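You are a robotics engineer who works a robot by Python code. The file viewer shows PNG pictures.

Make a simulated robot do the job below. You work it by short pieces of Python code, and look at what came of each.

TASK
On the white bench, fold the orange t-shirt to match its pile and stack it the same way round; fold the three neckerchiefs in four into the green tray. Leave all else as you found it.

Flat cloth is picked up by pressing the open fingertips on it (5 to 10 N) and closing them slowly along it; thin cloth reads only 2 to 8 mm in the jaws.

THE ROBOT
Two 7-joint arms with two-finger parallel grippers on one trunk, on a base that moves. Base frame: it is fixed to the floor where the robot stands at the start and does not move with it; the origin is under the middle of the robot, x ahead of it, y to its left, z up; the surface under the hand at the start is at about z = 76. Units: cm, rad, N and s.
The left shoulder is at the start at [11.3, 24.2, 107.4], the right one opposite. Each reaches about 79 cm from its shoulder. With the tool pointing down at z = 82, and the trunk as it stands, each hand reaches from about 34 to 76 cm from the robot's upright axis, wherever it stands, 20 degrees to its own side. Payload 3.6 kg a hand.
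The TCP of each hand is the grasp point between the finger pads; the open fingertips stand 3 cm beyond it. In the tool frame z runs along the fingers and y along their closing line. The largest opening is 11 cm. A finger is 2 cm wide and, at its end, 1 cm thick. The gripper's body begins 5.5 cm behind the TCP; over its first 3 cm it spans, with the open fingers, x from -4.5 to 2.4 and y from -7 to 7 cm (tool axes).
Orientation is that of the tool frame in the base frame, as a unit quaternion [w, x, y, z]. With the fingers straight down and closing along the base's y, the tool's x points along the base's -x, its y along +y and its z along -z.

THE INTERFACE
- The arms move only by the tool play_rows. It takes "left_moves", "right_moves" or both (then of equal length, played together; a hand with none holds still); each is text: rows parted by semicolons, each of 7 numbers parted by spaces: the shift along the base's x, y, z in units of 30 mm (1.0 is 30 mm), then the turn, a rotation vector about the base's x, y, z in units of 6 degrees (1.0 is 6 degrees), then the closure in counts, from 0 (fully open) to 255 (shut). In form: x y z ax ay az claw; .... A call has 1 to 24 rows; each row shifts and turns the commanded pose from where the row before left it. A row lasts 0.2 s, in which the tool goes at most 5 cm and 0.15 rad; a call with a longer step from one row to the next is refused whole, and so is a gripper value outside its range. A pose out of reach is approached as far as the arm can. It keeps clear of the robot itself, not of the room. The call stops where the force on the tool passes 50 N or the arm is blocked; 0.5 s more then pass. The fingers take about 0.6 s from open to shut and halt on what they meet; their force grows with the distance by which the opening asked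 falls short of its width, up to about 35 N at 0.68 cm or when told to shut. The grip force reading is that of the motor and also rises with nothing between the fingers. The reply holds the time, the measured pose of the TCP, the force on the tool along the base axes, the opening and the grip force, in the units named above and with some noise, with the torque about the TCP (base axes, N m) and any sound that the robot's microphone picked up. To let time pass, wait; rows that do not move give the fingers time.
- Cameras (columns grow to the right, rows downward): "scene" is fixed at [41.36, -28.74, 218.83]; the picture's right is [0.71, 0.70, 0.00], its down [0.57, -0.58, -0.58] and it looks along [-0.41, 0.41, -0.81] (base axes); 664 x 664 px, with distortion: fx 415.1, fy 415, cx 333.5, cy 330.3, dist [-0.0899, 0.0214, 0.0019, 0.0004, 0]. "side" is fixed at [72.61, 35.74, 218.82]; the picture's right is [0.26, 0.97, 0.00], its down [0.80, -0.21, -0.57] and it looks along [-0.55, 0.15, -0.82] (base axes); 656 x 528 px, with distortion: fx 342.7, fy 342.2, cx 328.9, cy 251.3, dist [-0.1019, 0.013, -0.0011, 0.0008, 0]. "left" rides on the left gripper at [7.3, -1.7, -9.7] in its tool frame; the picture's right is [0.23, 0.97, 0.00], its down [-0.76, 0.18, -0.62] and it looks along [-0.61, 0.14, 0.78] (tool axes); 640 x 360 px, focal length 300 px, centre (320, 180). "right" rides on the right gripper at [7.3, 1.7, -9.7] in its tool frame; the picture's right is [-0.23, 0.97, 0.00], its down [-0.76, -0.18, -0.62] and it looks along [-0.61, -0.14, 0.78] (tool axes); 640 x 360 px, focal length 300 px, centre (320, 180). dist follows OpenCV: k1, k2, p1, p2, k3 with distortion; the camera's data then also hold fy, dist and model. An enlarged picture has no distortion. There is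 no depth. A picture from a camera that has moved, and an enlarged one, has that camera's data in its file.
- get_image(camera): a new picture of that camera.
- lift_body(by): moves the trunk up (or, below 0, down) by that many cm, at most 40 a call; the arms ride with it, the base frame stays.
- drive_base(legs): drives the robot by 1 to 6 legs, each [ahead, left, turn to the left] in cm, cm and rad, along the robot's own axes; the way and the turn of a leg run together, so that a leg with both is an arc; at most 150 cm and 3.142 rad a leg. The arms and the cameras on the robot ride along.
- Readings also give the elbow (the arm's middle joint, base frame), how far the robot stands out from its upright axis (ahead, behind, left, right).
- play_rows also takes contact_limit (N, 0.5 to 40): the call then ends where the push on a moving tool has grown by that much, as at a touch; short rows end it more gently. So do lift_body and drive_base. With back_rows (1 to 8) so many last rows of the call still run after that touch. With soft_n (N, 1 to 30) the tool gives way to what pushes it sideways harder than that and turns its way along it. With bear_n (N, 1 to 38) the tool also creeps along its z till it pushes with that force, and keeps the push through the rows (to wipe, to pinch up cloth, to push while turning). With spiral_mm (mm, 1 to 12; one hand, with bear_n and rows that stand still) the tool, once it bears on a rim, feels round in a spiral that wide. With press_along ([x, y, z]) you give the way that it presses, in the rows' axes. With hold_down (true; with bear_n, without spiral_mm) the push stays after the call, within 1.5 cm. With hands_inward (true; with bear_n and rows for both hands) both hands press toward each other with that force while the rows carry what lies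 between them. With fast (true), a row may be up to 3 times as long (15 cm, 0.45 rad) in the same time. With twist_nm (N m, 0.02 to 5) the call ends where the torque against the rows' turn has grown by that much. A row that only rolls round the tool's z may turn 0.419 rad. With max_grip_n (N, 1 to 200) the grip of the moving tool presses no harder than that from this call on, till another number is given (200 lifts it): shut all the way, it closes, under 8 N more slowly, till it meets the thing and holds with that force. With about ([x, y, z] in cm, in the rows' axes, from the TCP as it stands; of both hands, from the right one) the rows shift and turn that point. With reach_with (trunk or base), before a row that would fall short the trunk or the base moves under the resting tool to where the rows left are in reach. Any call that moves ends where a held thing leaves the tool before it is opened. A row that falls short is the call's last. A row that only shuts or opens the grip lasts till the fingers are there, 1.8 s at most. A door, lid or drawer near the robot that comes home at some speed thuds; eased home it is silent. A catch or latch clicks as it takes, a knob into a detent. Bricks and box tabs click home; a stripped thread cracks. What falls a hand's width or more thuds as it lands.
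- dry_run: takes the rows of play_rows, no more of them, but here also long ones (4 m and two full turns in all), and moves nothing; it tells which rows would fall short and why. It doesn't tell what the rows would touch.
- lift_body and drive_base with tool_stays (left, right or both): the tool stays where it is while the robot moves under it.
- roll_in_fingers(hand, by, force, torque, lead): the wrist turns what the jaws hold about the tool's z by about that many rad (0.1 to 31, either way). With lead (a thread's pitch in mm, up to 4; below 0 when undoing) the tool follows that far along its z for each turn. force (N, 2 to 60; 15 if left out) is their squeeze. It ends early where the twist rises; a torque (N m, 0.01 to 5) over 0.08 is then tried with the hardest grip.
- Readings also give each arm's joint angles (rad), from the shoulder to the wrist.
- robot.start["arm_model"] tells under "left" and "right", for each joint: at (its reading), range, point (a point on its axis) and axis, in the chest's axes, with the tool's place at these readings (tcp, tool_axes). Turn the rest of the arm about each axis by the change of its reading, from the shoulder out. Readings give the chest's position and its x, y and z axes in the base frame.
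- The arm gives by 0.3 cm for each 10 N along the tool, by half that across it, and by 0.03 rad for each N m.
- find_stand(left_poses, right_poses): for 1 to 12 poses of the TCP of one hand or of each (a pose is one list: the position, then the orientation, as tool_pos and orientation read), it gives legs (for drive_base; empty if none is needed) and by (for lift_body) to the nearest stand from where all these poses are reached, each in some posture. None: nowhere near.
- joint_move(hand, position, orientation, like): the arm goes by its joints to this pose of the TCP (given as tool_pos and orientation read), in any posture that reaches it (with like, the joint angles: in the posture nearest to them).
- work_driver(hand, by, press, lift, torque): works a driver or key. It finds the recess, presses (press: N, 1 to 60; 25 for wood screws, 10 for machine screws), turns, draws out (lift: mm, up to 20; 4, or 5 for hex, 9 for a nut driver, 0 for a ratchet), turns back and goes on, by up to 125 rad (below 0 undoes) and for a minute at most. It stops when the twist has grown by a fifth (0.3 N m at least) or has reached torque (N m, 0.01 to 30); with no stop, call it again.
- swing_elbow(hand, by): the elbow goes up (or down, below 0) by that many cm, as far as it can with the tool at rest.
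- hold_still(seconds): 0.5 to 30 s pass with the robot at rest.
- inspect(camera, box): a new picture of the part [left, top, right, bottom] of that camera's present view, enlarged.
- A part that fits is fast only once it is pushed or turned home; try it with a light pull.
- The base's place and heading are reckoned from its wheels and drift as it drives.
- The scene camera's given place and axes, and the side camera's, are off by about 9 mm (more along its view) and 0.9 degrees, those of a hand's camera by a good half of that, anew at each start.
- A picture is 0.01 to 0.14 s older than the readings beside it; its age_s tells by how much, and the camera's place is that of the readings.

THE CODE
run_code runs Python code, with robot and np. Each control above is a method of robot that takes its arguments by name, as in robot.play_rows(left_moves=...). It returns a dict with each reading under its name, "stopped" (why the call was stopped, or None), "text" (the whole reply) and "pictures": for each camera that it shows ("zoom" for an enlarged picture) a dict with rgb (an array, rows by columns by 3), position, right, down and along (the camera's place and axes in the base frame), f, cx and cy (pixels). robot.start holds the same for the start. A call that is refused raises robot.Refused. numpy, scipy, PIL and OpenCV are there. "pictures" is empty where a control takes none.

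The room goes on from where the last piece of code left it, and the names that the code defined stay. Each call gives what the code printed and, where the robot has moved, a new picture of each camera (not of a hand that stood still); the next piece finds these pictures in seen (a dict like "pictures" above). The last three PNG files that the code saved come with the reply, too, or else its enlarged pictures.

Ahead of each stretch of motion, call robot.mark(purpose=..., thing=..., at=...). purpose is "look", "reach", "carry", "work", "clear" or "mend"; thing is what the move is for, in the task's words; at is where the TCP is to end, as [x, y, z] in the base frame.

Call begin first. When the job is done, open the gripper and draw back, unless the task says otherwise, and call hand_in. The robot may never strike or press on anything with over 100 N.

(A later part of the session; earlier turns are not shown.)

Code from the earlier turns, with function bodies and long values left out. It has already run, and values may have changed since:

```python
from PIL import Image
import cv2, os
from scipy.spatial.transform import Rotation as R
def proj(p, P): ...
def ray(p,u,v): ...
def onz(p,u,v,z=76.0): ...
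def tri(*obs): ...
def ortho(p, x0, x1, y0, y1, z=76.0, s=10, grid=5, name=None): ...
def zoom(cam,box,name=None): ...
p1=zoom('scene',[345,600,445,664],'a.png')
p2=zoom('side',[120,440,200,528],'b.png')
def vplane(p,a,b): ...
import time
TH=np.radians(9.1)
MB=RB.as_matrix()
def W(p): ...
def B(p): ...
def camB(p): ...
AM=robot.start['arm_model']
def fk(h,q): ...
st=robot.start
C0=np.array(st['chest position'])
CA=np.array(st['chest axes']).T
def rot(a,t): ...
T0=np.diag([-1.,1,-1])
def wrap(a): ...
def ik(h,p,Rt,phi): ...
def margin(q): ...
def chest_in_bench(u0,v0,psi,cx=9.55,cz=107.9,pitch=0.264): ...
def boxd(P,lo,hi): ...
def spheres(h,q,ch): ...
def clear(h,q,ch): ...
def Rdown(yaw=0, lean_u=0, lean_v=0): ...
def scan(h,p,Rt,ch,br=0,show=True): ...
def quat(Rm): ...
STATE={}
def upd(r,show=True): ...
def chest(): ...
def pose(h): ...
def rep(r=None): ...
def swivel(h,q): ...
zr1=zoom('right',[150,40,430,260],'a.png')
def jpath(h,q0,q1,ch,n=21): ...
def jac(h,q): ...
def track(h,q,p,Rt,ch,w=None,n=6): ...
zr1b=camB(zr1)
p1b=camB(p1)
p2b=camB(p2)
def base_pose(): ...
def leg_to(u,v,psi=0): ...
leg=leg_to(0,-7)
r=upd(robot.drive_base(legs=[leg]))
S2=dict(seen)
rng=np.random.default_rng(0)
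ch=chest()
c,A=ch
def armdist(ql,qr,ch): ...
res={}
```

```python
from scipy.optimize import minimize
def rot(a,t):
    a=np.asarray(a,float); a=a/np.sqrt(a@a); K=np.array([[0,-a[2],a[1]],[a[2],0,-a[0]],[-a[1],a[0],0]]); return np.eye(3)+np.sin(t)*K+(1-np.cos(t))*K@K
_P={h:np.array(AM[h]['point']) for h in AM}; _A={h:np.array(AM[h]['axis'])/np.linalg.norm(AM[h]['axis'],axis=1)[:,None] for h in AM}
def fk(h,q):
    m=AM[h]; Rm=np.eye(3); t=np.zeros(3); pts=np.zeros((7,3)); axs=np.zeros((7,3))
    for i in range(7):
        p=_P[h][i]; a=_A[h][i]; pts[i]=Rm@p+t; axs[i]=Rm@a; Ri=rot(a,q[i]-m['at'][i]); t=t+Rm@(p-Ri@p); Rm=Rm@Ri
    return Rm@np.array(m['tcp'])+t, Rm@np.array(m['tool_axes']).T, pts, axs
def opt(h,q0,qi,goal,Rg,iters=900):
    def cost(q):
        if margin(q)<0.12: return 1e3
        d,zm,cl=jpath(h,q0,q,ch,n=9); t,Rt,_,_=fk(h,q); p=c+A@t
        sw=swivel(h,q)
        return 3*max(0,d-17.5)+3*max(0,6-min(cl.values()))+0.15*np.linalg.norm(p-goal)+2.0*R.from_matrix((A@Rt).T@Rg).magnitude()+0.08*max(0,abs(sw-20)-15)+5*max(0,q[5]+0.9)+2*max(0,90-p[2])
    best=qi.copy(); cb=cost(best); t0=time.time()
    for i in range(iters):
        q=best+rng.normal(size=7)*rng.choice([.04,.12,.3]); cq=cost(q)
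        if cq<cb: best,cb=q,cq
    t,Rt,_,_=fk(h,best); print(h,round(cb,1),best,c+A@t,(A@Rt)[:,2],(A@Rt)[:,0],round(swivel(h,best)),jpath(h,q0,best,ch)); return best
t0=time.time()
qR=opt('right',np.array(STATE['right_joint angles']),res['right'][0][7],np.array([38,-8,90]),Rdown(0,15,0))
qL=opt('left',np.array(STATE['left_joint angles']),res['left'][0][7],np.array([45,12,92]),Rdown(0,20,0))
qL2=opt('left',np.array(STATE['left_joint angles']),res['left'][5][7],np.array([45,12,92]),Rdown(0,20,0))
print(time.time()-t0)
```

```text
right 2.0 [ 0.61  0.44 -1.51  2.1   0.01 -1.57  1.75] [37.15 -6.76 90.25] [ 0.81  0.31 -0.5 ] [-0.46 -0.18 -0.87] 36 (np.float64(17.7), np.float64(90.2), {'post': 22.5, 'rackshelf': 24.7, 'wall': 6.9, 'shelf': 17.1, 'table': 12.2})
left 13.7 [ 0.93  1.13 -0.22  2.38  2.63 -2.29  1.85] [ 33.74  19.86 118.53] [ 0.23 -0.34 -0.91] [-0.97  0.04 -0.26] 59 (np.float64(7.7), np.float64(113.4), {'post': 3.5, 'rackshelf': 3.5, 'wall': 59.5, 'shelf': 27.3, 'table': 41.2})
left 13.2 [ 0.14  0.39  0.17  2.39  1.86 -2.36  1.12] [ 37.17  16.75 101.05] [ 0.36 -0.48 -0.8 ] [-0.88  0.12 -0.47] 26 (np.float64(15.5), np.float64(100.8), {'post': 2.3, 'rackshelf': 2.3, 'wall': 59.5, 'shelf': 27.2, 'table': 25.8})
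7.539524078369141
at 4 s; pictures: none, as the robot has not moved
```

```python
zl2=zoom('left',[330,40,560,300],'a.png')
q0=np.array(STATE['left_joint angles'])
for k in np.linspace(0,1,11):
    q=q0+(qL2-q0)*k; P,r_=spheres('left',q,ch); d=boxd(P,[44.3,22.4,0],[90,150,180])-r_; i=d.argmin(); t,Rt,pts,_=fk('left',q)
    print(round(k,1),i,d[i].round(1),P[i],'tcp',c+A@t,'tip',c+A@(t+3*Rt[:,2]),'elb',c+A@pts[3])
im=zl2['rgb'].copy(); pb=camB(zl2)
for (u,v,col) in((44.6,22.7,(255,0,0)),(48.6,22.7,(0,255,0)),(44.6,26.7,(0,0,255))):
    uv=proj(pb,[[u,v,z] for z in(20,110)]); cv2.line(im,tuple(int(x) for x in uv[0]),tuple(int(x) for x in uv[1]),col,1)
Image.fromarray(im).save('b.png')
```

```text
0.0 14 6.0 [ 38.14  15.3  120.86] tcp [ 37.13  11.08 113.37] tip [ 37.1   11.08 110.37] elb [ 23.29  32.84 145.38]
0.1 14 2.7 [ 38.37  21.18 122.02] tcp [ 37.87  16.78 114.58] tip [ 38.    16.71 111.59] elb [ 19.74  38.39 143.07]
0.2 10 2.5 [ 35.96  22.74 133.55] tcp [ 37.64  21.81 114.65] tip [ 37.9   21.66 111.67] elb [ 16.04  42.92 139.4 ]
0.3 12 3.8 [ 37.14  22.32 121.55] tcp [ 36.83  25.8  113.63] tip [ 37.2   25.55 110.66] elb [ 12.56  46.2  134.55]
0.4 12 5.1 [ 35.85  25.37 119.77] tcp [ 35.82  28.52 111.71] tip [ 36.29  28.14 108.77] elb [  9.59  48.08 128.79]
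0.5 12 6.3 [ 34.63  27.04 117.38] tcp [ 34.94  29.8  109.18] tip [ 35.5   29.27 106.28] elb [  7.37  48.46 122.45]
0.6 14 7.1 [ 33.82  35.45 112.8 ] tcp [ 34.43  29.6  106.45] tip [ 35.08  28.91 103.6 ] elb [  6.06  47.31 115.94]
0.7 14 7.1 [ 33.81  34.2  109.9 ] tcp [ 34.43  28.   103.9 ] tip [ 35.18  27.13 101.12] elb [  5.71  44.7  109.68]
0.8 14 6.5 [ 34.36  31.69 107.57] tcp [ 34.96  25.15 101.93] tip [35.81 24.09 99.26] elb [  6.28  40.75 104.08]
0.9 14 5.5 [ 35.37  28.16 106.16] tcp [ 35.93  21.3  100.9 ] tip [36.9  20.05 98.35] elb [ 7.64 35.65 99.53]
1.0 14 4.3 [ 36.65  23.88 105.93] tcp [ 37.17  16.75 101.05] tip [38.27 15.31 98.66] elb [ 9.56 29.65 96.32]
at 4 s; pictures: a.png, b.png
```

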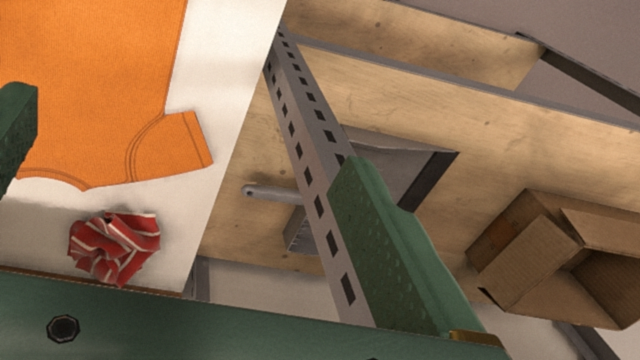

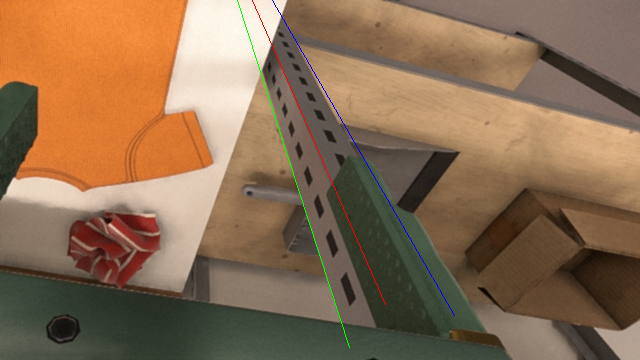

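```python
from scipy.interpolate import PchipInterpolator
from scipy.spatial.transform import Slerp
CLAW={'left':0,'right':0}
def cnt(op): return int(round(np.clip(255*(1-op/11.0),0,255)))
def opn(c_): return 11*(1-c_/255)
def path(h,keys,start=None):
    """keys: list of (nrows,pos,Rot or None,opening or None); smooth through them. returns list of (p,R,claw) incl. start"""
    p0,R0=pose(h) if start is None else start[:2]
    T=[0];Ps=[p0];Rs=[R0];Cs=[CLAW[h] if start is None else start[2]]
    for n,p,Rt,op in keys:
        T.append(T[-1]+n); Ps.append(Ps[-1] if p is None else np.array(p,float)); Rs.append(Rs[-1] if Rt is None else Rt); Cs.append(Cs[-1] if op is None else cnt(op))
    ts=np.arange(T[-1]+1)
    P=PchipInterpolator(T,np.array(Ps))(ts); RR=Slerp(T,R.from_matrix(np.array(Rs)))(ts).as_matrix(); C=np.interp(ts,T,Cs)
    return [(P[i],RR[i],int(round(C[i]))) for i in range(len(ts))]
def torows(pa):
    out=[]
    for a,b in zip(pa[:-1],pa[1:]):
        d=W(b[0]-a[0]); rv=W(R.from_matrix(b[1]@a[1].T).as_rotvec())
        out.append('%.4f %.4f %.4f %.4f %.4f %.4f %d'%(*(d/3),*(np.degrees(rv)/6),b[2]))
    return out
def sim(paths,ch=None,q0=None,verbose=True):
    ch=chest() if ch is None else ch
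    Q={h:np.array(STATE[h+'_joint angles']) for h in('left','right')} if q0 is None else dict(q0)
    n=len(next(iter(paths.values()))); worst={}; 
    def low(k,v,i):
        if v<worst.get(k,(1e9,0))[0]: worst[k]=(round(float(v),2),i)
    for i in range(1,n):
        for h,pa in paths.items():
            Q[h]=track(h,Q[h],(pa[i][0]+pa[i-1][0])/2,pa[i-1][1],ch,n=1); Q[h]=track(h,Q[h],pa[i][0],pa[i][1],ch,n=3)
            for k,v in clear(h,Q[h],ch).items(): low(h[0]+'.'+k,v,i)
            low(h[0]+'.jl',margin(Q[h]),i); low(h[0]+'.q4',Q[h][3]-.2,i)
            low(h[0]+'.step',5-np.linalg.norm(pa[i][0]-pa[i-1][0]),i); low(h[0]+'.turn',.15-R.from_matrix(pa[i][1]@pa[i-1][1].T).magnitude(),i)
        low('arms',armdist(Q['left'],Q['right'],ch),i)
    lim={'jl':.15,'q4':.3,'step':.02,'turn':.001}
    if verbose:
        print('sim',n-1,'rows',{k:v for k,v in worst.items() if v[0]<lim.get(k.split('.')[-1],5)})
        for h in paths: print('   ',h,Q[h],'sw',round(swivel(h,Q[h])))
    return Q,worst
def dry(paths):
    kw={h+'_moves':';'.join(torows(pa)[:24]) for h,pa in paths.items()}; t=robot.dry_run(**kw)['text']; print('dry:',t); return t
def play(paths,show=True,**kw):
    rows={h:torows(pa) for h,pa in paths.items()}; n=len(next(iter(rows.values()))); r=None
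    k=int(np.ceil(n/24)); edges=np.linspace(0,n,k+1).round().astype(int)
    for a,b in zip(edges[:-1],edges[1:]):
        r=robot.play_rows(**{h+'_moves':';'.join(v[a:b]) for h,v in rows.items()},**kw); upd(r,False)
        for h,pa in paths.items(): CLAW[h]=pa[b][2]
        if r['stopped']: break
    if show: rep(r)
    return r
def jm(h,q):
    c,A=chest(); t,Rt,_,_=fk(h,q)
    return upd(robot.joint_move(hand=h,position=[float(x) for x in W(c+A@t)],orientation=quat(MB@A@Rt),like=[float(x) for x in q]))
def mark(pu,th,p): robot.mark(purpose=pu,thing=th,at=[round(float(x),1) for x in W(p)])
pl=path('left',[(3,[32.5,11,111],None,3.8)])
Q,_=sim({'left':pl}); print(jpath('left',Q['left'],qL2,ch))
print([round(armdist(Q['left'],np.array(STATE['right_joint angles'])*(1-k)+k*qR,ch),1) for k in np.linspace(0,1,11)])
print([round(armdist(Q['left']*(1-k)+k*qL2,qR,ch),1) for k in np.linspace(0,1,11)])
print([round(armdist(qL2,np.array(STATE['right_joint angles'])*(1-k)+k*qR,ch),1) for k in np.linspace(0,1,11)])
mark('reach','orange t-shirt',[32.5,11,111]); play({'left':pl})
print(jpath('left',np.array(STATE['left_joint angles']),qL2,chest()))
```

```text
sim 3 rows {'l.jl': (0.01, 1)}
    left [-0.51  2.55  0.7   2.36  2.37 -1.12  1.56] sw 131
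(np.float64(13.4), np.float64(101.1), {'post': 4.3, 'rackshelf': 6.0, 'wall': 59.4, 'shelf': 30.8, 'table': 25.8})
[np.float64(18.1), np.float64(12.9), np.float64(8.7), np.float64(6.9), np.float64(8.1), np.float64(6.6), np.float64(6.1), np.float64(8.5), np.float64(13.1), np.float64(17.4), np.float64(19.9)]
[np.float64(19.9), np.float64(23.8), np.float64(27.0), np.float64(29.3), np.float64(30.5), np.float64(30.7), np.float64(29.9), np.float64(28.1), np.float64(25.6), np.float64(22.6), np.float64(19.4)]
[np.float64(27.2), np.float64(23.1), np.float64(18.9), np.float64(16.7), np.float64(14.6), np.float64(12.1), np.float64(11.6), np.float64(13.3), np.float64(15.2), np.float64(16.8), np.float64(19.4)]
   left joints allow a turn about the tool's z of : [5.061, -1.396]
l tcp [ 32.46  11.06 111.04] z [-0.01  0.   -1.  ] y [-0.01  1.    0.  ] open 3.8 grip 0.1 F [0. 0. 0.] 
    q [-0.64  2.45  0.85  2.36  2.34 -1.29  1.7 ] elb [ 24.  36. 142.] post 9.6
r tcp [ 47.   -17.69 109.35] z [ 0. -0. -1.] y [-0.01  1.   -0.  ] open 11.0 grip 0.1 F [ 0.43  0.13 -0.1 ] 
    q [ 2.    0.48 -1.89  1.73 -1.8   1.64 -2.47] elb [ 33. -43. 133.] wall 7.0
(np.float64(14.6), np.float64(100.9), {'post': 4.2, 'rackshelf': 6.0, 'wall': 59.4, 'shelf': 30.7, 'table': 25.8})
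at 5 s; pictures: scene, left, side
```

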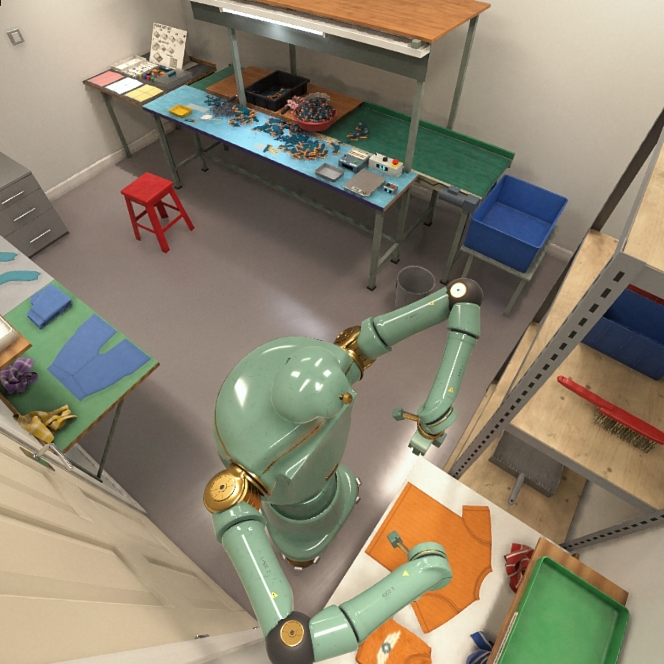

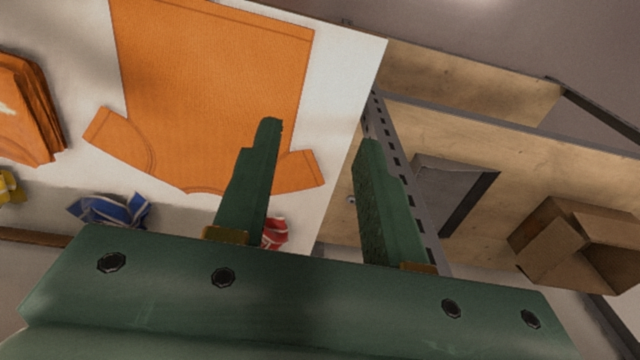

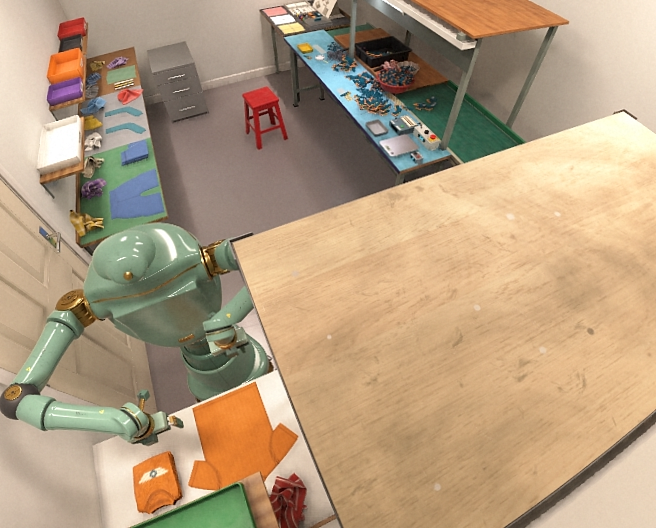

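```python
S3=dict(seen)
mark('reach','orange t-shirt',[37.2,16.7,101]); r=jm('left',qL2); print(r['t'])
if not r['stopped'] and np.abs(np.array(STATE['left_joint angles'])-qL2).max()<0.3:
    mark('reach','orange t-shirt',[37.2,-6.8,90.3]); r=jm('right',qR); print(r['t'])
```

```text
Traceback (most recent call last):
  File "code18", line 2, in <module>
    mark('reach','orange t-shirt',[37.2,16.7,101]); r=jm('left',qL2); print(r['t'])
                                                      ~~^^^^^^^^^^^^
  File "code17", line 52, in jm
    return upd(robot.joint_move(hand=h,position=[float(x) for x in W(c+A@t)],orientation=quat(MB@A@Rt),like=[float(x) for x in q]))
               ~~~~~~~~~~~~~~~~^^^^^^^^^^^^^^^^^^^^^^^^^^^^^^^^^^^^^^^^^^^^^^^^^^^^^^^^^^^^^^^^^^^^^^^^^^^^^^^^^^^^^^^^^^^^^^^^^^^
Refused: it found no way there; nothing moved
at 5 s; pictures: scene, side
```

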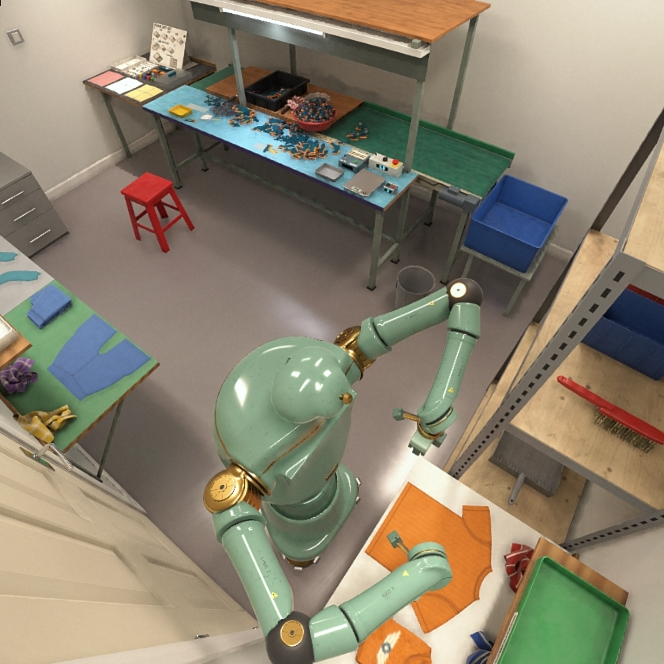

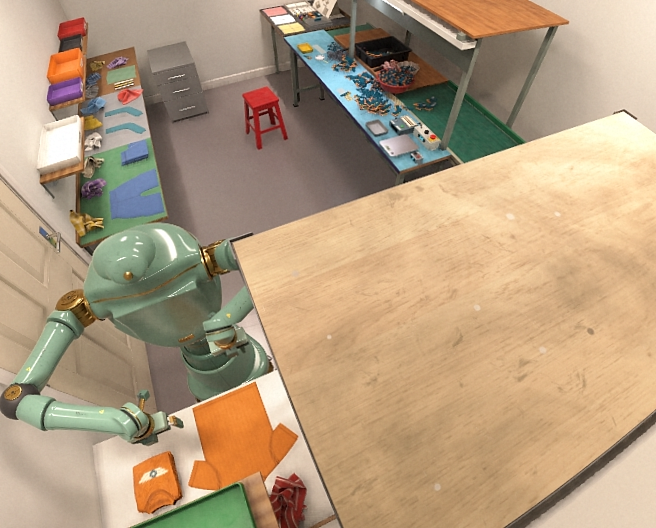

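```python
t1=camB(zoom('scene',[200,325,480,605],'a.png')); t2=camB(zoom('side',[70,210,300,440],'b.png'))
t3=camB(zoom('scene',[340,510,470,640],'c.png'))
```

```text
at 5 s; pictures: a.png, b.png, c.png
```

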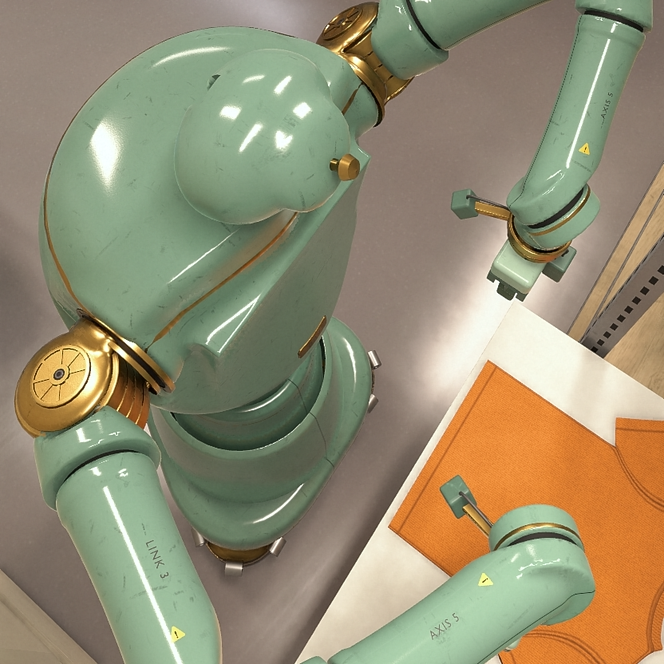

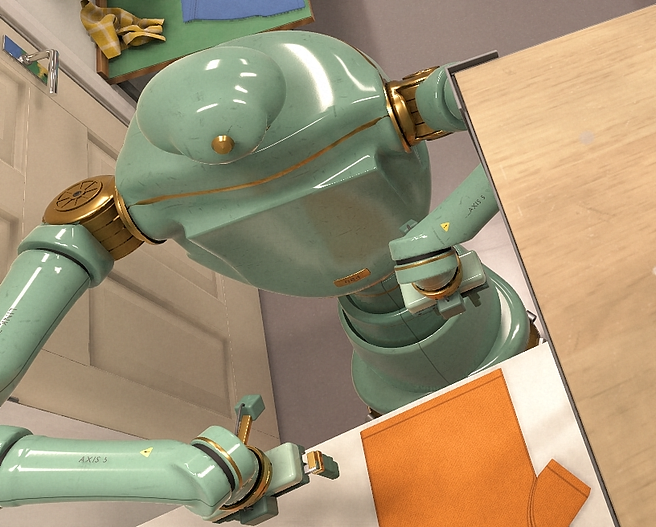

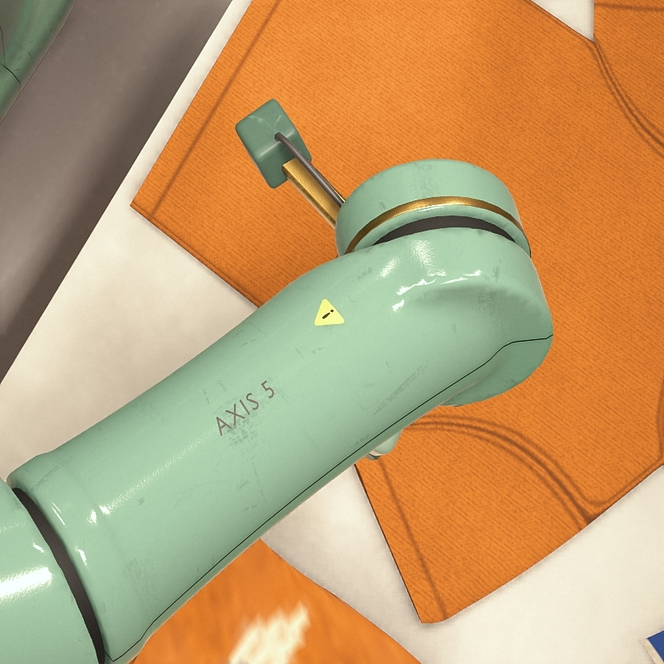

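```python
print('plate',tri((t1,313,336),(t2,352,277)),'chest corner R',tri((t1,215,349),(t2,197,240)),'L',tri((t1,366,158),(t2,382,172)))
print('cam R',tri((t1,457,494),(t2,249,406)),pose('right')[0])
for t_,nm in((t1,'a.png'),(t2,'b.png')):
    im=t_['rgb'].copy()
    for h in('left','right'):
        P,r_=spheres(h,np.array(STATE[h+'_joint angles']),chest())
        for p,rr in zip(P,r_):
            uv=proj(t_,p); d=(p-t_['position'])@t_['along']; cv2.circle(im,(int(uv[0]),int(uv[1])),int(rr*t_['f']/d),(255,0,0),1)
    Image.fromarray(im).save(nm)
```

```text
plate (array([15.43, -6.37, 98.54]), [0.42, 0.42]) chest corner R (array([ 12.95, -19.2 , 123.04]), [0.85, 0.85]) L (array([ 13.19,   7.11, 123.17]), [0.55, 0.55])
cam R (array([ 38.85, -15.77, 121.29]), [0.42, 0.42]) [ 47.   -17.69 109.35]
at 5 s; pictures: a.png, b.png
```

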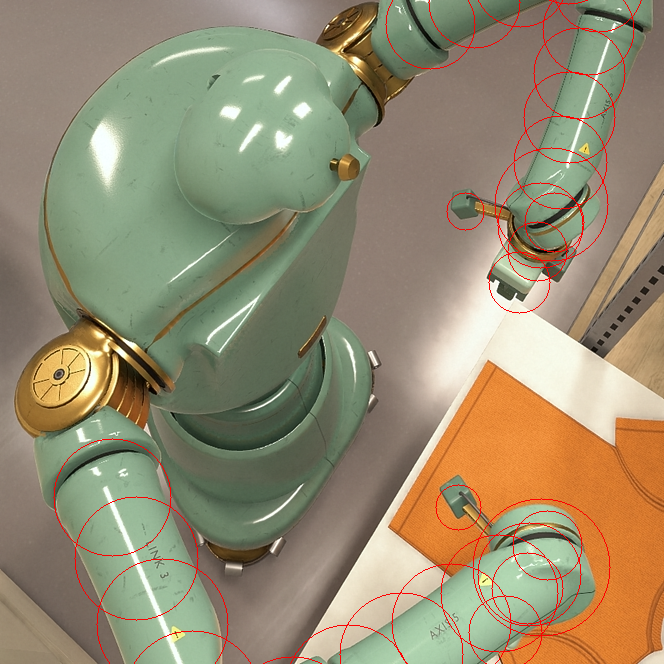

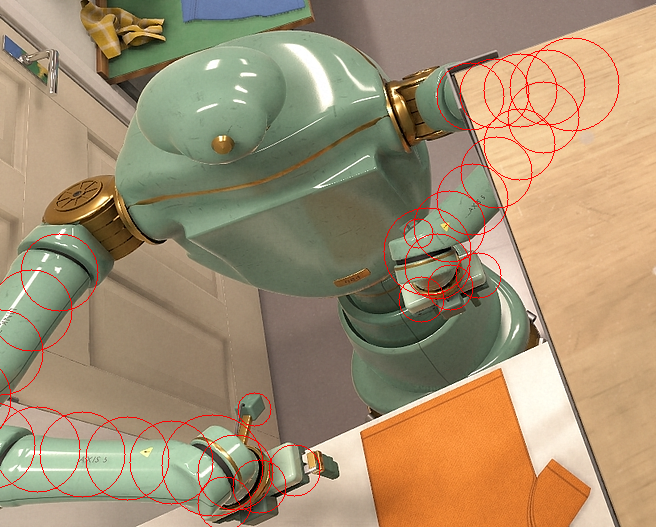

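```python
def spheres(h,q,ch):
    t,Rt,pts,axs=fk(h,q); c,A=ch
    S_=c+A@pts[1]; E=c+A@pts[3]; Wr=c+A@pts[5]; T=c+A@t; Rb=A@Rt; F=c+A@pts[4]
    sy=-1.7 if h=='left' else 1.7
    P=[S_+(E-S_)*k for k in(.3,.48,.66,.85)]+[E]+[F+(Wr-F)*k for k in(-.1,.1,.3,.5,.75)]+[Wr,Wr+Rb[:,2]*5.5]+[T+Rb@np.array([0,y,-7.7]) for y in(-4.3,0,4.3)]+[T+Rb@np.array([8.1,sy,-11.2]),T+Rb@np.array([-3,0,-8.5])]
    r=[4.9]*4+[5.6]+[5.0,4.6,4.1,4.1,4.1]+[5.2,4.3]+[2.9]*3+[2.2,2.2]
    return np.array(P),np.array(r)
def clear(h,q,ch):
    P,r=spheres(h,q,ch); c,A=ch; Pc=(P-c)@A
    d={'post':(boxd(P,[44.3,22.4,0],[49,27,180])-r).min(),
       'rackshelf':(boxd(P,[44.3,22.4,122],[90,150,180])-r).min(),
       'wall':(P[:,1]+55.7-r).min(),
       'shelf':(boxd(P,[68.3,-57,106],[92,7.6,114.5])-r).min(),
       'table':(boxd(P,[33.3,-57,70],[90,22,76.2])-r).min(),
       'torso':(boxd(Pc[2:],[-8,-10,-60],[7,10,0])-r[2:]-7.3).min(),
       'camarm':(np.linalg.norm(P[5:10]-P[15],axis=1)-r[5:10]-r[15]).min()}
    return d
print(clear('left',qL2,ch)); print(clear('right',qR,ch))
def Rg(yaw,lean=0,roll=0):
    """yaw about z; lean about the closing axis (fingers toward the yawed +u); then roll about u (fingers toward +v)"""
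    flip=abs(wrap(np.radians(yaw)))>np.pi/2+1e-6
    return rot([1,0,0],np.radians(roll))@rot([0,0,1],np.radians(yaw))@rot([0,1,0],np.radians(lean if flip else -lean))@T0
def cands(h,tip,Rt,ch,phs=range(-15,121,15),brs=(1,)):
    c,A=ch; p=np.array(tip,float)-3*Rt[:,2]; out=[]
    for ph in phs:
        s=ik(h,A.T@(p-c),A.T@Rt,np.radians(ph))
        for b in brs:
            if s and margin(s[b])>0.1 and s[b][3]>0.55:
                d=clear(h,s[b],ch); d['table']+=3; d['camarm']+=2; out.append((ph,s[b],min(d.values()),min(d,key=d.get)))
    return out
import itertools
for u0,v0 in((0,-7),(4,-7),(4,-4),(7,-5)):
    chx=chest_in_bench(u0,v0,0,3.67,124.95,.098); L=[]
    far=[(y,l,x) for y in(180,195,212) for l in(0,15,30) for x in cands('left',[58.5,16.5,76.2],Rg(y,l),chx,range(-15,46,15))]
    near=[(y,l,x) for y in(180,195,210,225) for l in(0,15,30) for x in cands('right',[36.5,9.3,76.2],Rg(y,l),chx)]
    for f in far:
        for n in near:
            a=armdist(f[2][1],n[2][1],chx); L.append((min(a,f[2][2],n[2][2]),a,f,n))
    L.sort(key=lambda x:-x[0]); print('--',u0,v0,len(far),len(near))
    for l in L[:3]+[l for l in L if l[3][0]==180][:1]+[l for l in L if l[3][0]==195][:1]+[l for l in L if l[3][0]==210][:1]: print(round(l[0],1),round(l[1],1),'far',l[2][:2],l[2][2][0],round(l[2][2][2],1),l[2][2][3],'near',l[3][:2],l[3][2][0],round(l[3][2][2],1),l[3][2][3],l[3][2][1])
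```

```text
{'post': np.float64(5.641225604127327), 'rackshelf': np.float64(9.999440409282663), 'wall': np.float64(69.50087084616582), 'shelf': np.float64(31.924093583237745), 'table': np.float64(25.245974381034298), 'torso': np.float64(10.11802480180015), 'camarm': np.float64(0.17188051784660363)}
{'post': np.float64(28.44536855339897), 'rackshelf': np.float64(39.08241908887472), 'wall': np.float64(8.472032113559907), 'shelf': np.float64(34.83987026741116), 'table': np.float64(13.629624532977111), 'torso': np.float64(0.9361215489638797), 'camarm': np.float64(6.620837364238851)}
-- 0 -7 44 34
2.8 3.4 far (212, 30) 45 2.8 post near (225, 30) 60 3.6 torso [ 0.98 -0.08 -1.84  1.4   0.75 -1.18 -1.74]
2.8 3.4 far (212, 30) 45 2.8 post near (225, 30) 75 3.9 torso [ 1.13 -0.13 -2.03  1.4   0.81 -1.09 -1.59]
2.8 3.4 far (212, 30) 45 2.8 post near (225, 30) 90 3.6 torso [ 1.27 -0.22 -2.21  1.4   0.85 -0.98 -1.43]
0.8 3.9 far (180, 0) -15 2.4 post near (195, 30) 60 0.8 torso [ 0.97 -0.25 -1.9   1.27  0.84 -1.51 -1.08]
2.6 2.7 far (195, 15) 0 2.9 post near (210, 30) 75 2.6 torso [ 1.13 -0.22 -2.06  1.36  0.86 -1.26 -1.24]
-- 4 -7 44 40
2.3 3.8 far (212, 15) 15 2.3 post near (225, 30) 45 2.7 torso [ 0.82 -0.04 -1.73  1.5   0.66 -1.34 -1.75]
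2.3 3.8 far (212, 15) 15 2.3 post near (225, 30) 60 3.4 torso [ 0.98 -0.09 -1.92  1.5   0.73 -1.27 -1.58]
2.3 3.8 far (212, 15) 15 2.3 post near (225, 30) 75 3.6 torso [ 1.14 -0.16 -2.1   1.5   0.78 -1.18 -1.42]
-2.5 -2.4 far (180, 0) 0 1.6 post near (180, 15) 30 -2.5 torso [ 0.71 -0.3  -1.51  1.18  0.9  -1.82 -1.09]
0.6 3.0 far (180, 30) 15 0.7 post near (195, 15) 60 0.6 torso [ 1.   -0.28 -1.85  1.25  1.16 -1.55 -1.18]
2.2 2.2 far (195, 15) 0 2.8 post near (210, 30) 75 2.2 torso [ 1.13 -0.25 -2.12  1.45  0.86 -1.35 -1.09]
-- 4 -4 45 78
2.8 3.1 far (212, 30) 30 2.8 post near (225, 30) 30 3.1 torso [ 0.63  0.06 -1.52  1.61  0.57 -1.41 -1.94]
2.8 3.1 far (212, 30) 30 2.8 post near (225, 30) 45 4.3 torso [ 0.81  0.05 -1.72  1.61  0.64 -1.36 -1.76]
2.8 3.1 far (212, 30) 30 2.8 post near (225, 30) 60 4.3 torso [ 0.98  0.01 -1.91  1.61  0.7  -1.28 -1.57]
1.8 1.8 far (212, 30) 30 2.8 post near (180, 15) 75 1.8 torso [ 1.15 -0.28 -2.03  1.33  1.3  -1.51 -0.8 ]
1.7 2.8 far (212, 15) 15 1.7 post near (195, 15) 60 2.3 torso [ 1.01 -0.17 -1.85  1.39  1.14 -1.58 -1.14]
2.6 3.4 far (212, 30) 30 2.8 post near (210, 30) 45 2.6 torso [ 0.81 -0.02 -1.77  1.56  0.65 -1.53 -1.38]
-- 7 -5 45 73
1.6 3.1 far (212, 15) 15 1.6 post near (195, 15) 75 1.8 torso [ 1.16 -0.29 -2.07  1.41  1.25 -1.46 -0.97]
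1.6 2.5 far (212, 15) 15 1.6 post near (210, 15) 60 2.3 torso [ 1.01 -0.17 -1.89  1.46  1.11 -1.53 -1.34]
1.6 2.5 far (212, 15) 15 1.6 post near (210, 15) 75 2.6 torso [ 1.16 -0.24 -2.06  1.46  1.2  -1.38 -1.25]
1.1 1.1 far (195, 30) 30 1.5 post near (180, 0) 60 1.2 torso [ 1.02 -0.26 -1.8   1.23  1.46 -1.6  -1.04]
1.6 3.1 far (212, 15) 15 1.6 post near (195, 15) 75 1.8 torso [ 1.16 -0.29 -2.07  1.41  1.25 -1.46 -0.97]
1.6 2.5 far (212, 15) 15 1.6 post near (210, 15) 60 2.3 torso [ 1.01 -0.17 -1.89  1.46  1.11 -1.53 -1.34]
at 5 s; pictures: none, as the robot has not moved
```

```python
VC=-2.35
def side_search(s,u0,v0,psi,top=3):
    # s=+1 left fold: right hand sleeve, left hand hem
    chx=chest_in_bench(u0,v0,np.radians(psi),3.67,124.95,.098); hf,hn=('right','left') if s>0 else('left','right')
    def both(h,t0,t1,y0,y1,l0,l1,r1):
        out=[]
        for ph in range(0,76,25):
            a=cands(h,t0,Rg(180+s*y0,l0),chx,[ph]); b=cands(h,t1,Rg(180+s*y1,l1,s*r1),chx,[ph])
            if a and b: out.append((min(a[0][2],b[0][2]),(y0,y1,l0,r1,ph),a[0],b[0]))
        return out
    far=[x for y in(0,30) for l in(15,30,40) for r1 in(0,25) for x in both(hf,[58.5,VC+s*18.9,76.2],[58.5,VC-s*4.1,77],y,-y*.3,l,l,r1)]
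    near=[x for y in(0,-25) for l in(0,15,30) for r1 in(0,25) for x in both(hn,[36.5,VC+s*11.6,76.2],[36.5,VC+s*3.2,77],y,0,l,l,r1)]
    far.sort(key=lambda x:-x[0]); near.sort(key=lambda x:-x[0]); L=[]
    for f in far[:16]:
        for n in near[:30]:
            qs=[(f[k][1],n[k][1]) if s<0 else (n[k][1],f[k][1]) for k in(2,3)]
            a=[armdist(*q,chx) for q in qs]; L.append((min(*a,f[0],n[0]),a,f,n))
    L.sort(key=lambda x:-x[0]); print('--',s,u0,v0,psi,len(far),len(near))
    for l in L[:top]: print('  ',round(l[0],1),np.round(l[1],1),'far',l[2][1],round(l[2][0],1),l[2][2][3],l[2][3][3],'q4',l[2][2][1][3].round(2),'near',l[3][1],round(l[3][0],1),l[3][2][3],l[3][3][3])
for s,u0,v0,psi in((1,7,-3,0),(-1,7,-3,0),(1,7,-5,15),(-1,7,-5,-10),(1,5,-5,25),(-1,5,-5,-20)):
    side_search(s,u0,v0,psi)
```

```text
-- 1 7 -3 0 0 44
-- -1 7 -3 0 0 44
-- 1 7 -5 15 16 48
   1.6 [1.6 3.3] far (30, -9.0, 30, 0, 75) 2.7 post camarm q4 0.88 near (0, 0, 15, 0, 50) 3.8 torso torso
   1.6 [1.6 9.9] far (30, -9.0, 30, 25, 75) 2.7 post table q4 0.88 near (0, 0, 15, 0, 50) 3.8 torso torso
   1.6 [1.6 4.2] far (30, -9.0, 30, 25, 75) 2.7 post table q4 0.88 near (0, 0, 15, 25, 50) 1.7 torso torso
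-- -1 7 -5 -10 34 46
   1.5 [1.5 3.3] far (30, -9.0, 30, 0, 25) 1.5 torso post q4 1.03 near (0, 0, 15, 0, 25) 2.8 torso torso
   1.5 [1.5 3.3] far (30, -9.0, 30, 0, 25) 1.5 torso post q4 1.03 near (0, 0, 15, 0, 50) 2.8 torso torso
   1.5 [1.6 3.3] far (30, -9.0, 30, 0, 25) 1.5 torso post q4 1.03 near (0, 0, 15, 0, 75) 2.8 torso torso
-- 1 5 -5 25 46 36
   3.2 [5.8 8.3] far (30, -9.0, 15, 0, 25) 3.2 post torso q4 0.8 near (0, 0, 15, 0, 75) 5.1 torso torso
   3.2 [4.7 8.3] far (30, -9.0, 15, 0, 25) 3.2 post torso q4 0.8 near (-25, 0, 15, 0, 75) 5.1 post torso
   3.2 [3.6 6.3] far (30, -9.0, 15, 0, 25) 3.2 post torso q4 0.8 near (0, 0, 0, 0, 75) 5.1 post torso
-- -1 5 -5 -20 48 30
   3.6 [5.1 8.3] far (30, -9.0, 15, 0, 25) 3.6 torso post q4 0.95 near (0, 0, 15, 0, 75) 3.7 torso torso
   3.6 [4.  8.3] far (30, -9.0, 15, 0, 25) 3.6 torso post q4 0.95 near (-25, 0, 15, 0, 75) 3.7 wall torso
   3.6 [5.1 8.3] far (30, -9.0, 15, 0, 25) 3.6 torso post q4 0.95 near (0, 0, 15, 0, 50) 3.6 torso torso
at 5 s; pictures: none, as the robot has not moved
```

```python
ch=chest(); c,A=ch
def opt(h,q0,goal,Rg_,other,iters=1200,sw0=15):
    qi=ik(h,A.T@(goal-c),A.T@Rg_,np.radians(30))[1]
    def cost(q):
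        if margin(q)<0.12: return 1e3
        d,zm,cl=jpath(h,q0,q,ch,n=11); t,Rt,_,_=fk(h,q); p=c+A@t; cl['camarm']+=2
        return 3*max(0,d-17.5)+3*max(0,4.5-min(cl.values()))+0.2*np.linalg.norm(p-goal)+2.0*R.from_matrix((A@Rt).T@Rg_).magnitude()+0.1*max(0,abs(swivel(h,q)-sw0)-10)+5*max(0,q[5]+0.7)+2*max(0,88-p[2])
    best=qi.copy(); cb=cost(best)
    for i in range(iters):
        q=best+rng.normal(size=7)*rng.choice([.02,.06,.15]); cq=cost(q)
        if cq<cb: best,cb=q,cq
    t,Rt,_,_=fk(h,best); print(h,round(cb,1),best,c+A@t,(A@Rt)[:,2],(A@Rt)[:,0],round(swivel(h,best)),jpath(h,q0,best,ch)); return best
qL=opt('left',np.array(STATE['left_joint angles']),np.array([42,11,92.]),Rg(200,35),None,sw0=5)
qR=opt('right',np.array(STATE['right_joint angles']),np.array([44,-22,92.]),Rg(170,35),None)
print([round(armdist(np.array(STATE['left_joint angles'])*(1-k)+k*qL,np.array(STATE['right_joint angles']),ch)) for k in np.linspace(0,1,11)])
print([round(armdist(qL,np.array(STATE['right_joint angles'])*(1-k)+k*qR,ch)) for k in np.linspace(0,1,11)])
```

```text
left 2.8 [-0.08  0.19  0.02  2.38  1.12 -1.9  -1.43] [37.73 13.52 93.9 ] [ 0.52 -0.35 -0.78] [0.63 0.78 0.07] 15 (np.float64(17.5), np.float64(93.5), {'post': 4.5, 'rackshelf': 5.2, 'wall': 59.5, 'shelf': 30.0, 'table': 18.2, 'torso': 5.6, 'camarm': 3.3})
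right 7.6 [ 0.84  0.58 -1.43  1.78  0.31 -1.8  -1.1 ] [ 52.22 -25.76  88.66] [ 0.82 -0.3  -0.48] [0.52 0.07 0.85] 66 (np.float64(17.9), np.float64(88.7), {'post': 25.6, 'rackshelf': 26.4, 'wall': 4.5, 'shelf': 11.6, 'table': 11.8, 'torso': 13.2, 'camarm': 6.0})
[19, 23, 28, 33, 37, 39, 39, 39, 37, 32, 27]
[27, 23, 21, 20, 18, 18, 18, 21, 24, 26, 26]
at 5 s; pictures: none, as the robot has not moved
```

```python
mark('reach','orange t-shirt',[37.7,13.5,93.9]); r=jm('left',qL); print(r['t'])
ch=chest(); c,A=ch
q0=np.array(STATE['right_joint angles']); L=[]
for i in range(900):
    p=np.array([rng.uniform(40,62),rng.uniform(-32,-12),rng.uniform(88,102)]); Rt=Rg(rng.uniform(140,220),rng.uniform(30,80)); ph=rng.uniform(10,40)
    s=ik('right',A.T@(p-c),A.T@Rt,np.radians(ph))
    if not s or margin(s[1])<0.1 or s[1][5]>-0.5: continue
    d,zm,cl=jpath('right',q0,s[1],ch,n=11); L.append((d,min(cl.values()),min(cl,key=cl.get),p,Rt[:,2],ph,s[1]))
L.sort(key=lambda x:x[0]+3*max(0,4-x[1]))
for l in L[:10]: print(l)
```

```text
Traceback (most recent call last):
  File "code24", line 1, in <module>
    mark('reach','orange t-shirt',[37.7,13.5,93.9]); r=jm('left',qL); print(r['t'])
                                                       ~~^^^^^^^^^^^
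  File "code17", line 52, in jm
    return upd(robot.joint_move(hand=h,position=[float(x) for x in W(c+A@t)],orientation=quat(MB@A@Rt),like=[float(x) for x in q]))
               ~~~~~~~~~~~~~~~~^^^^^^^^^^^^^^^^^^^^^^^^^^^^^^^^^^^^^^^^^^^^^^^^^^^^^^^^^^^^^^^^^^^^^^^^^^^^^^^^^^^^^^^^^^^^^^^^^^^
Refused: it found no way there; nothing moved
at 5 s; pictures: scene, side
```

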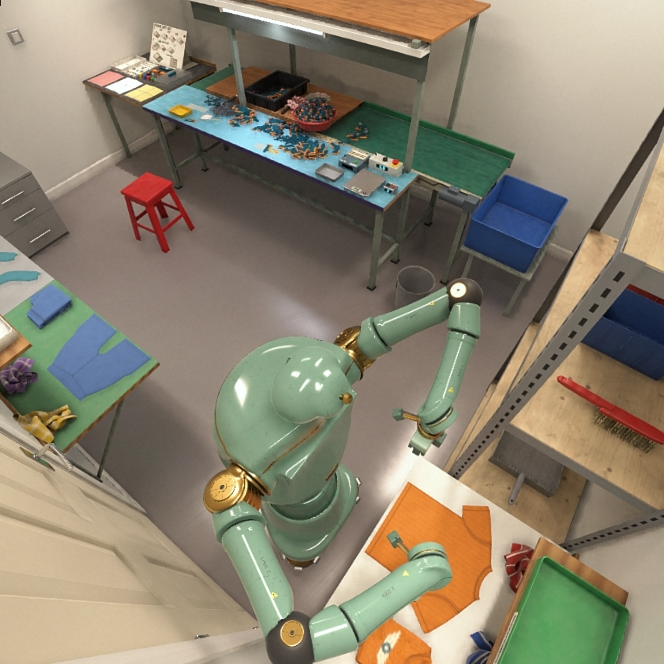

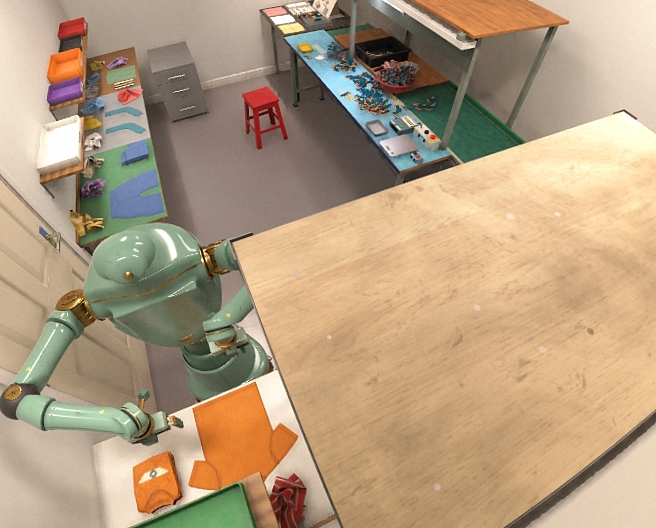

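```python
def tryjm(h,qs,thing='orange t-shirt',pu='reach'):
    for q in qs:
        c,A=chest(); t=fk(h,q)[0]; mark(pu,thing,c+A@t)
        try:
            r=jm(h,q); print('accepted',q,r['t']); return r
        except robot.Refused as e: print('refused',q,c+A@t,e)
q0=np.array(STATE['left_joint angles'])
for k in np.linspace(0,1,11):
    q=q0+(qL-q0)*k; t,Rt,pts,_=fk('left',q); d=clear('left',q,ch); print(round(k,1),q,c+A@t,(A@Rt)[:,2],{a:round(float(b),1) for a,b in d.items() if b<9})
r=tryjm('left',[q0+(qL-q0)*k for k in(.85,.7,.6)])
```

```text
0.0 [-0.64  2.45  0.85  2.36  2.34 -1.29  1.7 ] [ 32.4   11.04 111.09] [-0.01  0.   -1.  ] {'torso': 5.6, 'camarm': 7.4}
0.1 [-0.58  2.22  0.77  2.37  2.22 -1.35  1.39] [ 35.03  16.23 111.51] [ 0.1  -0.04 -0.99] {'post': 6.5, 'rackshelf': 6.9, 'camarm': 6.3}
0.2 [-0.52  1.99  0.69  2.37  2.09 -1.41  1.07] [ 36.38  21.2  110.96] [ 0.19 -0.07 -0.98] {'post': 4.8, 'rackshelf': 5.2, 'camarm': 5.3}
0.3 [-0.47  1.77  0.6   2.37  1.97 -1.47  0.76] [ 36.74  25.4  109.39] [ 0.26 -0.09 -0.96] {'post': 4.8, 'rackshelf': 5.8, 'camarm': 4.3}
0.4 [-0.41  1.54  0.52  2.37  1.85 -1.53  0.45] [ 36.47  28.39 106.9 ] [ 0.32 -0.1  -0.94] {'post': 6.1, 'rackshelf': 7.4, 'camarm': 3.6}
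0.5 [-0.36  1.32  0.44  2.37  1.73 -1.59  0.14] [ 35.93  29.82 103.76] [ 0.37 -0.13 -0.92] {'post': 7.0, 'camarm': 3.3}
0.6 [-0.3   1.09  0.35  2.38  1.61 -1.65 -0.18] [ 35.48  29.52 100.37] [ 0.41 -0.16 -0.9 ] {'post': 6.8, 'camarm': 3.5}
0.7 [-0.25  0.86  0.27  2.38  1.48 -1.72 -0.49] [35.36 27.51 97.21] [ 0.44 -0.2  -0.88] {'post': 5.9, 'camarm': 4.1}
0.8 [-0.19  0.64  0.19  2.38  1.36 -1.78 -0.8 ] [35.72 23.95 94.8 ] [ 0.47 -0.24 -0.85] {'post': 5.6, 'camarm': 5.0}
0.9 [-0.14  0.41  0.1   2.38  1.24 -1.84 -1.12] [36.54 19.14 93.58] [ 0.49 -0.29 -0.82] {'post': 5.7, 'camarm': 6.0}
1.0 [-0.08  0.19  0.02  2.38  1.12 -1.9  -1.43] [37.73 13.52 93.9 ] [ 0.52 -0.35 -0.78] {'post': 6.1, 'torso': 5.8, 'camarm': 6.9}
refused [-0.16  0.53  0.14  2.38  1.3  -1.81 -0.96] [36.07 21.68 94.02] it found no way there; nothing moved
refused [-0.25  0.86  0.27  2.38  1.48 -1.72 -0.49] [35.36 27.51 97.21] it found no way there; nothing moved
l tcp [ 35.53  29.51 100.31] z [ 0.41 -0.16 -0.9 ] y [0.88 0.35 0.34] open 3.8 grip 0.0 F [ 0.36 -0.26 -0.1 ] 
    q [-0.34  1.13  0.36  2.38  1.59 -1.6  -0.18] elb [  3.  46. 112.] camarm 3.7
r tcp [ 46.98 -17.68 109.36] z [ 0. -0. -1.] y [-0.01  1.   -0.  ] open 11.0 grip 0.1 F [0. 0. 0.] 
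    q [ 2.    0.48 -1.89  1.73 -1.8   1.64 -2.47] elb [ 33. -43. 133.] camarm 6.1
accepted [-0.3   1.09  0.35  2.38  1.61 -1.65 -0.18] 7.7
at 8 s; pictures: scene, left, side
```

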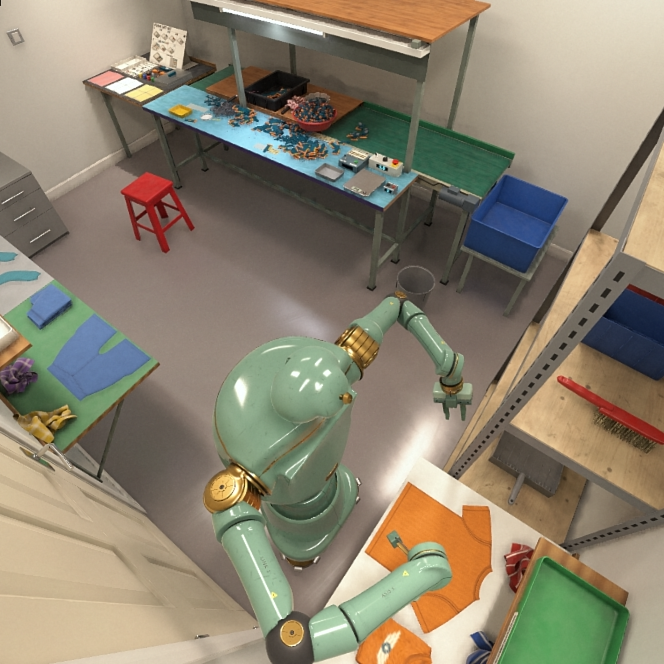

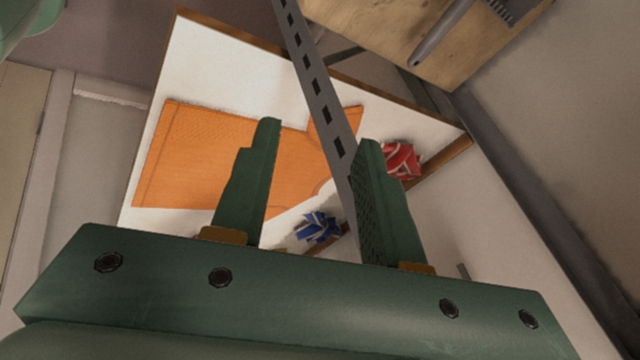

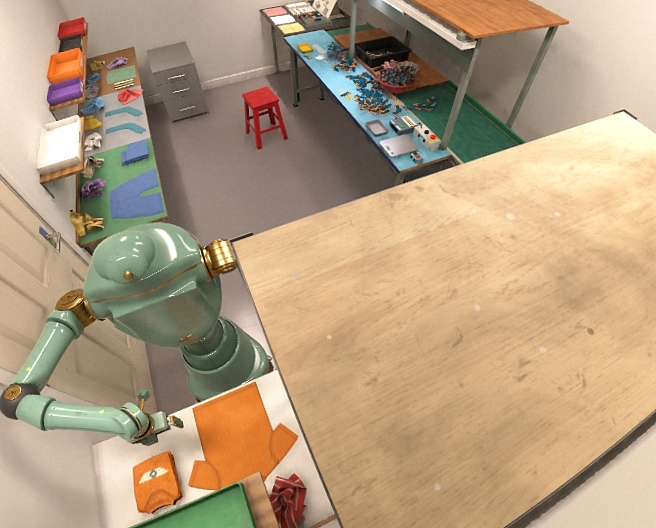

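```python
ch=chest(); c,A=ch
q0=np.array(STATE['left_joint angles']); qs=[]
for p,ph in(([44,9,90],8),([42,9,91],10),([40,10,92],12)):
    q=ik('left',A.T@(np.array(p)-c),A.T@Rg(205,28),np.radians(ph))[1]; jp=jpath('left',q0,q,ch); print(q,jp)
    if jp[2]['post']>3.5: qs.append(q)
r=tryjm('left',qs+[qL])
q0=np.array(STATE['right_joint angles']); L=[]
for i in range(900):
    p=np.array([rng.uniform(40,62),rng.uniform(-32,-12),rng.uniform(88,102)]); Rt=Rg(rng.uniform(140,220),rng.uniform(30,80)); ph=rng.uniform(10,40)
    s=ik('right',A.T@(p-c),A.T@Rt,np.radians(ph))
    if not s or margin(s[1])<0.1 or s[1][5]>-0.5: continue
    d,zm,cl=jpath('right',q0,s[1],ch,n=11); L.append((d,min(cl.values()),min(cl,key=cl.get),p,Rt[:,2],ph,s[1]))
L.sort(key=lambda x:x[0]+3*max(0,4-x[1]))
for l in L[:10]: print(l)
```

```text
[ 0.28  0.12 -0.51  2.    0.62 -2.29 -1.44] (np.float64(8.8), np.float64(87.1), {'post': 0.8, 'rackshelf': 12.0, 'wall': 55.8, 'shelf': 21.6, 'table': 14.2, 'torso': 3.6, 'camarm': 3.7})
[ 0.27  0.16 -0.56  2.09  0.72 -2.4  -1.32] (np.float64(8.4), np.float64(87.9), {'post': 2.3, 'rackshelf': 12.0, 'wall': 55.8, 'shelf': 23.5, 'table': 15.1, 'torso': 4.3, 'camarm': 3.7})
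[ 0.24  0.21 -0.57  2.19  0.82 -2.5  -1.22] (np.float64(7.9), np.float64(88.9), {'post': 3.7, 'rackshelf': 12.0, 'wall': 56.8, 'shelf': 25.6, 'table': 16.3, 'torso': 5.3, 'camarm': 3.6})
l tcp [39.94  9.99 92.06] z [ 0.43  0.2  -0.88] y [ 0.42 -0.91 -0.  ] open 3.8 grip 0.0 F [ 0.58 -0.19  0.2 ] 
    q [ 0.24  0.2  -0.56  2.19  0.81 -2.5  -1.23] elb [12. 22. 94.] torso 5.1
r tcp [ 47.01 -17.68 109.36] z [ 0. -0. -1.] y [-0.01  1.   -0.  ] open 11.0 grip 0.1 F [0.13 0.18 0.  ] 
    q [ 2.    0.48 -1.89  1.73 -1.8   1.64 -2.47] elb [ 33. -43. 133.] camarm 6.1
accepted [ 0.24  0.21 -0.57  2.19  0.82 -2.5  -1.22] 9.8
(np.float64(19.2), 4.5, 'wall', array([ 45.2 , -13.07,  93.02]), array([ 0.89,  0.42, -0.2 ]), 36.55324776377698, array([ 0.3 ,  0.57, -0.99,  2.01, -0.5 , -0.77, -1.72]))
(np.float64(19.4), 6.1, 'camarm', array([ 57.38, -30.76,  90.26]), array([ 0.96, -0.01, -0.27]), 36.28265872496101, array([ 0.25,  0.44, -0.48,  1.68, -0.36, -0.67, -1.92]))
(np.float64(20.1), 6.1, 'camarm', array([ 47.85, -14.44,  91.3 ]), array([ 0.97,  0.12, -0.23]), 39.980474452944215, array([ 0.5 ,  0.49, -1.23,  1.88, -0.41, -1.3 , -1.31]))
(np.float64(19.4), 3.7, 'torso', array([ 42.43, -16.35,  88.85]), array([ 0.97,  0.06, -0.23]), 35.87996072227712, array([ 0.43,  0.55, -1.34,  1.94, -0.48, -1.48, -1.13]))
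(np.float64(20.3), 6.1, 'camarm', array([ 51.88, -18.94,  89.17]), array([ 0.97,  0.03, -0.25]), 39.2325441004406, array([ 0.43,  0.47, -1.04,  1.75, -0.47, -1.14, -1.37]))
(np.float64(20.4), 4.3, 'wall', array([ 43.25, -26.76,  89.53]), array([ 0.97, -0.14, -0.18]), 28.640040065829904, array([ 0.03,  0.56, -0.81,  1.99, -0.74, -1.22, -1.28]))
(np.float64(20.4), 5.3, 'wall', array([ 47.14, -21.22,  91.91]), array([ 0.93, -0.12, -0.34]), 39.54331143995588, array([ 0.44,  0.54, -1.11,  2.  , -0.18, -1.59, -1.27]))
(np.float64(20.4), 6.1, 'camarm', array([ 52.72, -29.65,  89.93]), array([ 0.87, -0.38, -0.31]), 36.52739629168698, array([ 0.36,  0.45, -0.82,  1.76, -0.3 , -1.5 , -1.28]))
(np.float64(20.4), 6.1, 'camarm', array([ 54.02, -24.17,  89.41]), array([ 0.98, -0.1 , -0.19]), 33.04863891931271, array([ 0.31,  0.41, -0.79,  1.69, -0.62, -1.03, -1.43]))
(np.float64(20.6), 6.1, 'camarm', array([ 57.36, -24.33,  91.64]), array([ 0.95,  0.21, -0.23]), 32.14172307165328, array([ 0.28,  0.39, -0.51,  1.69, -0.2 , -0.51, -2.23]))
at 10 s; pictures: scene, left, side
```

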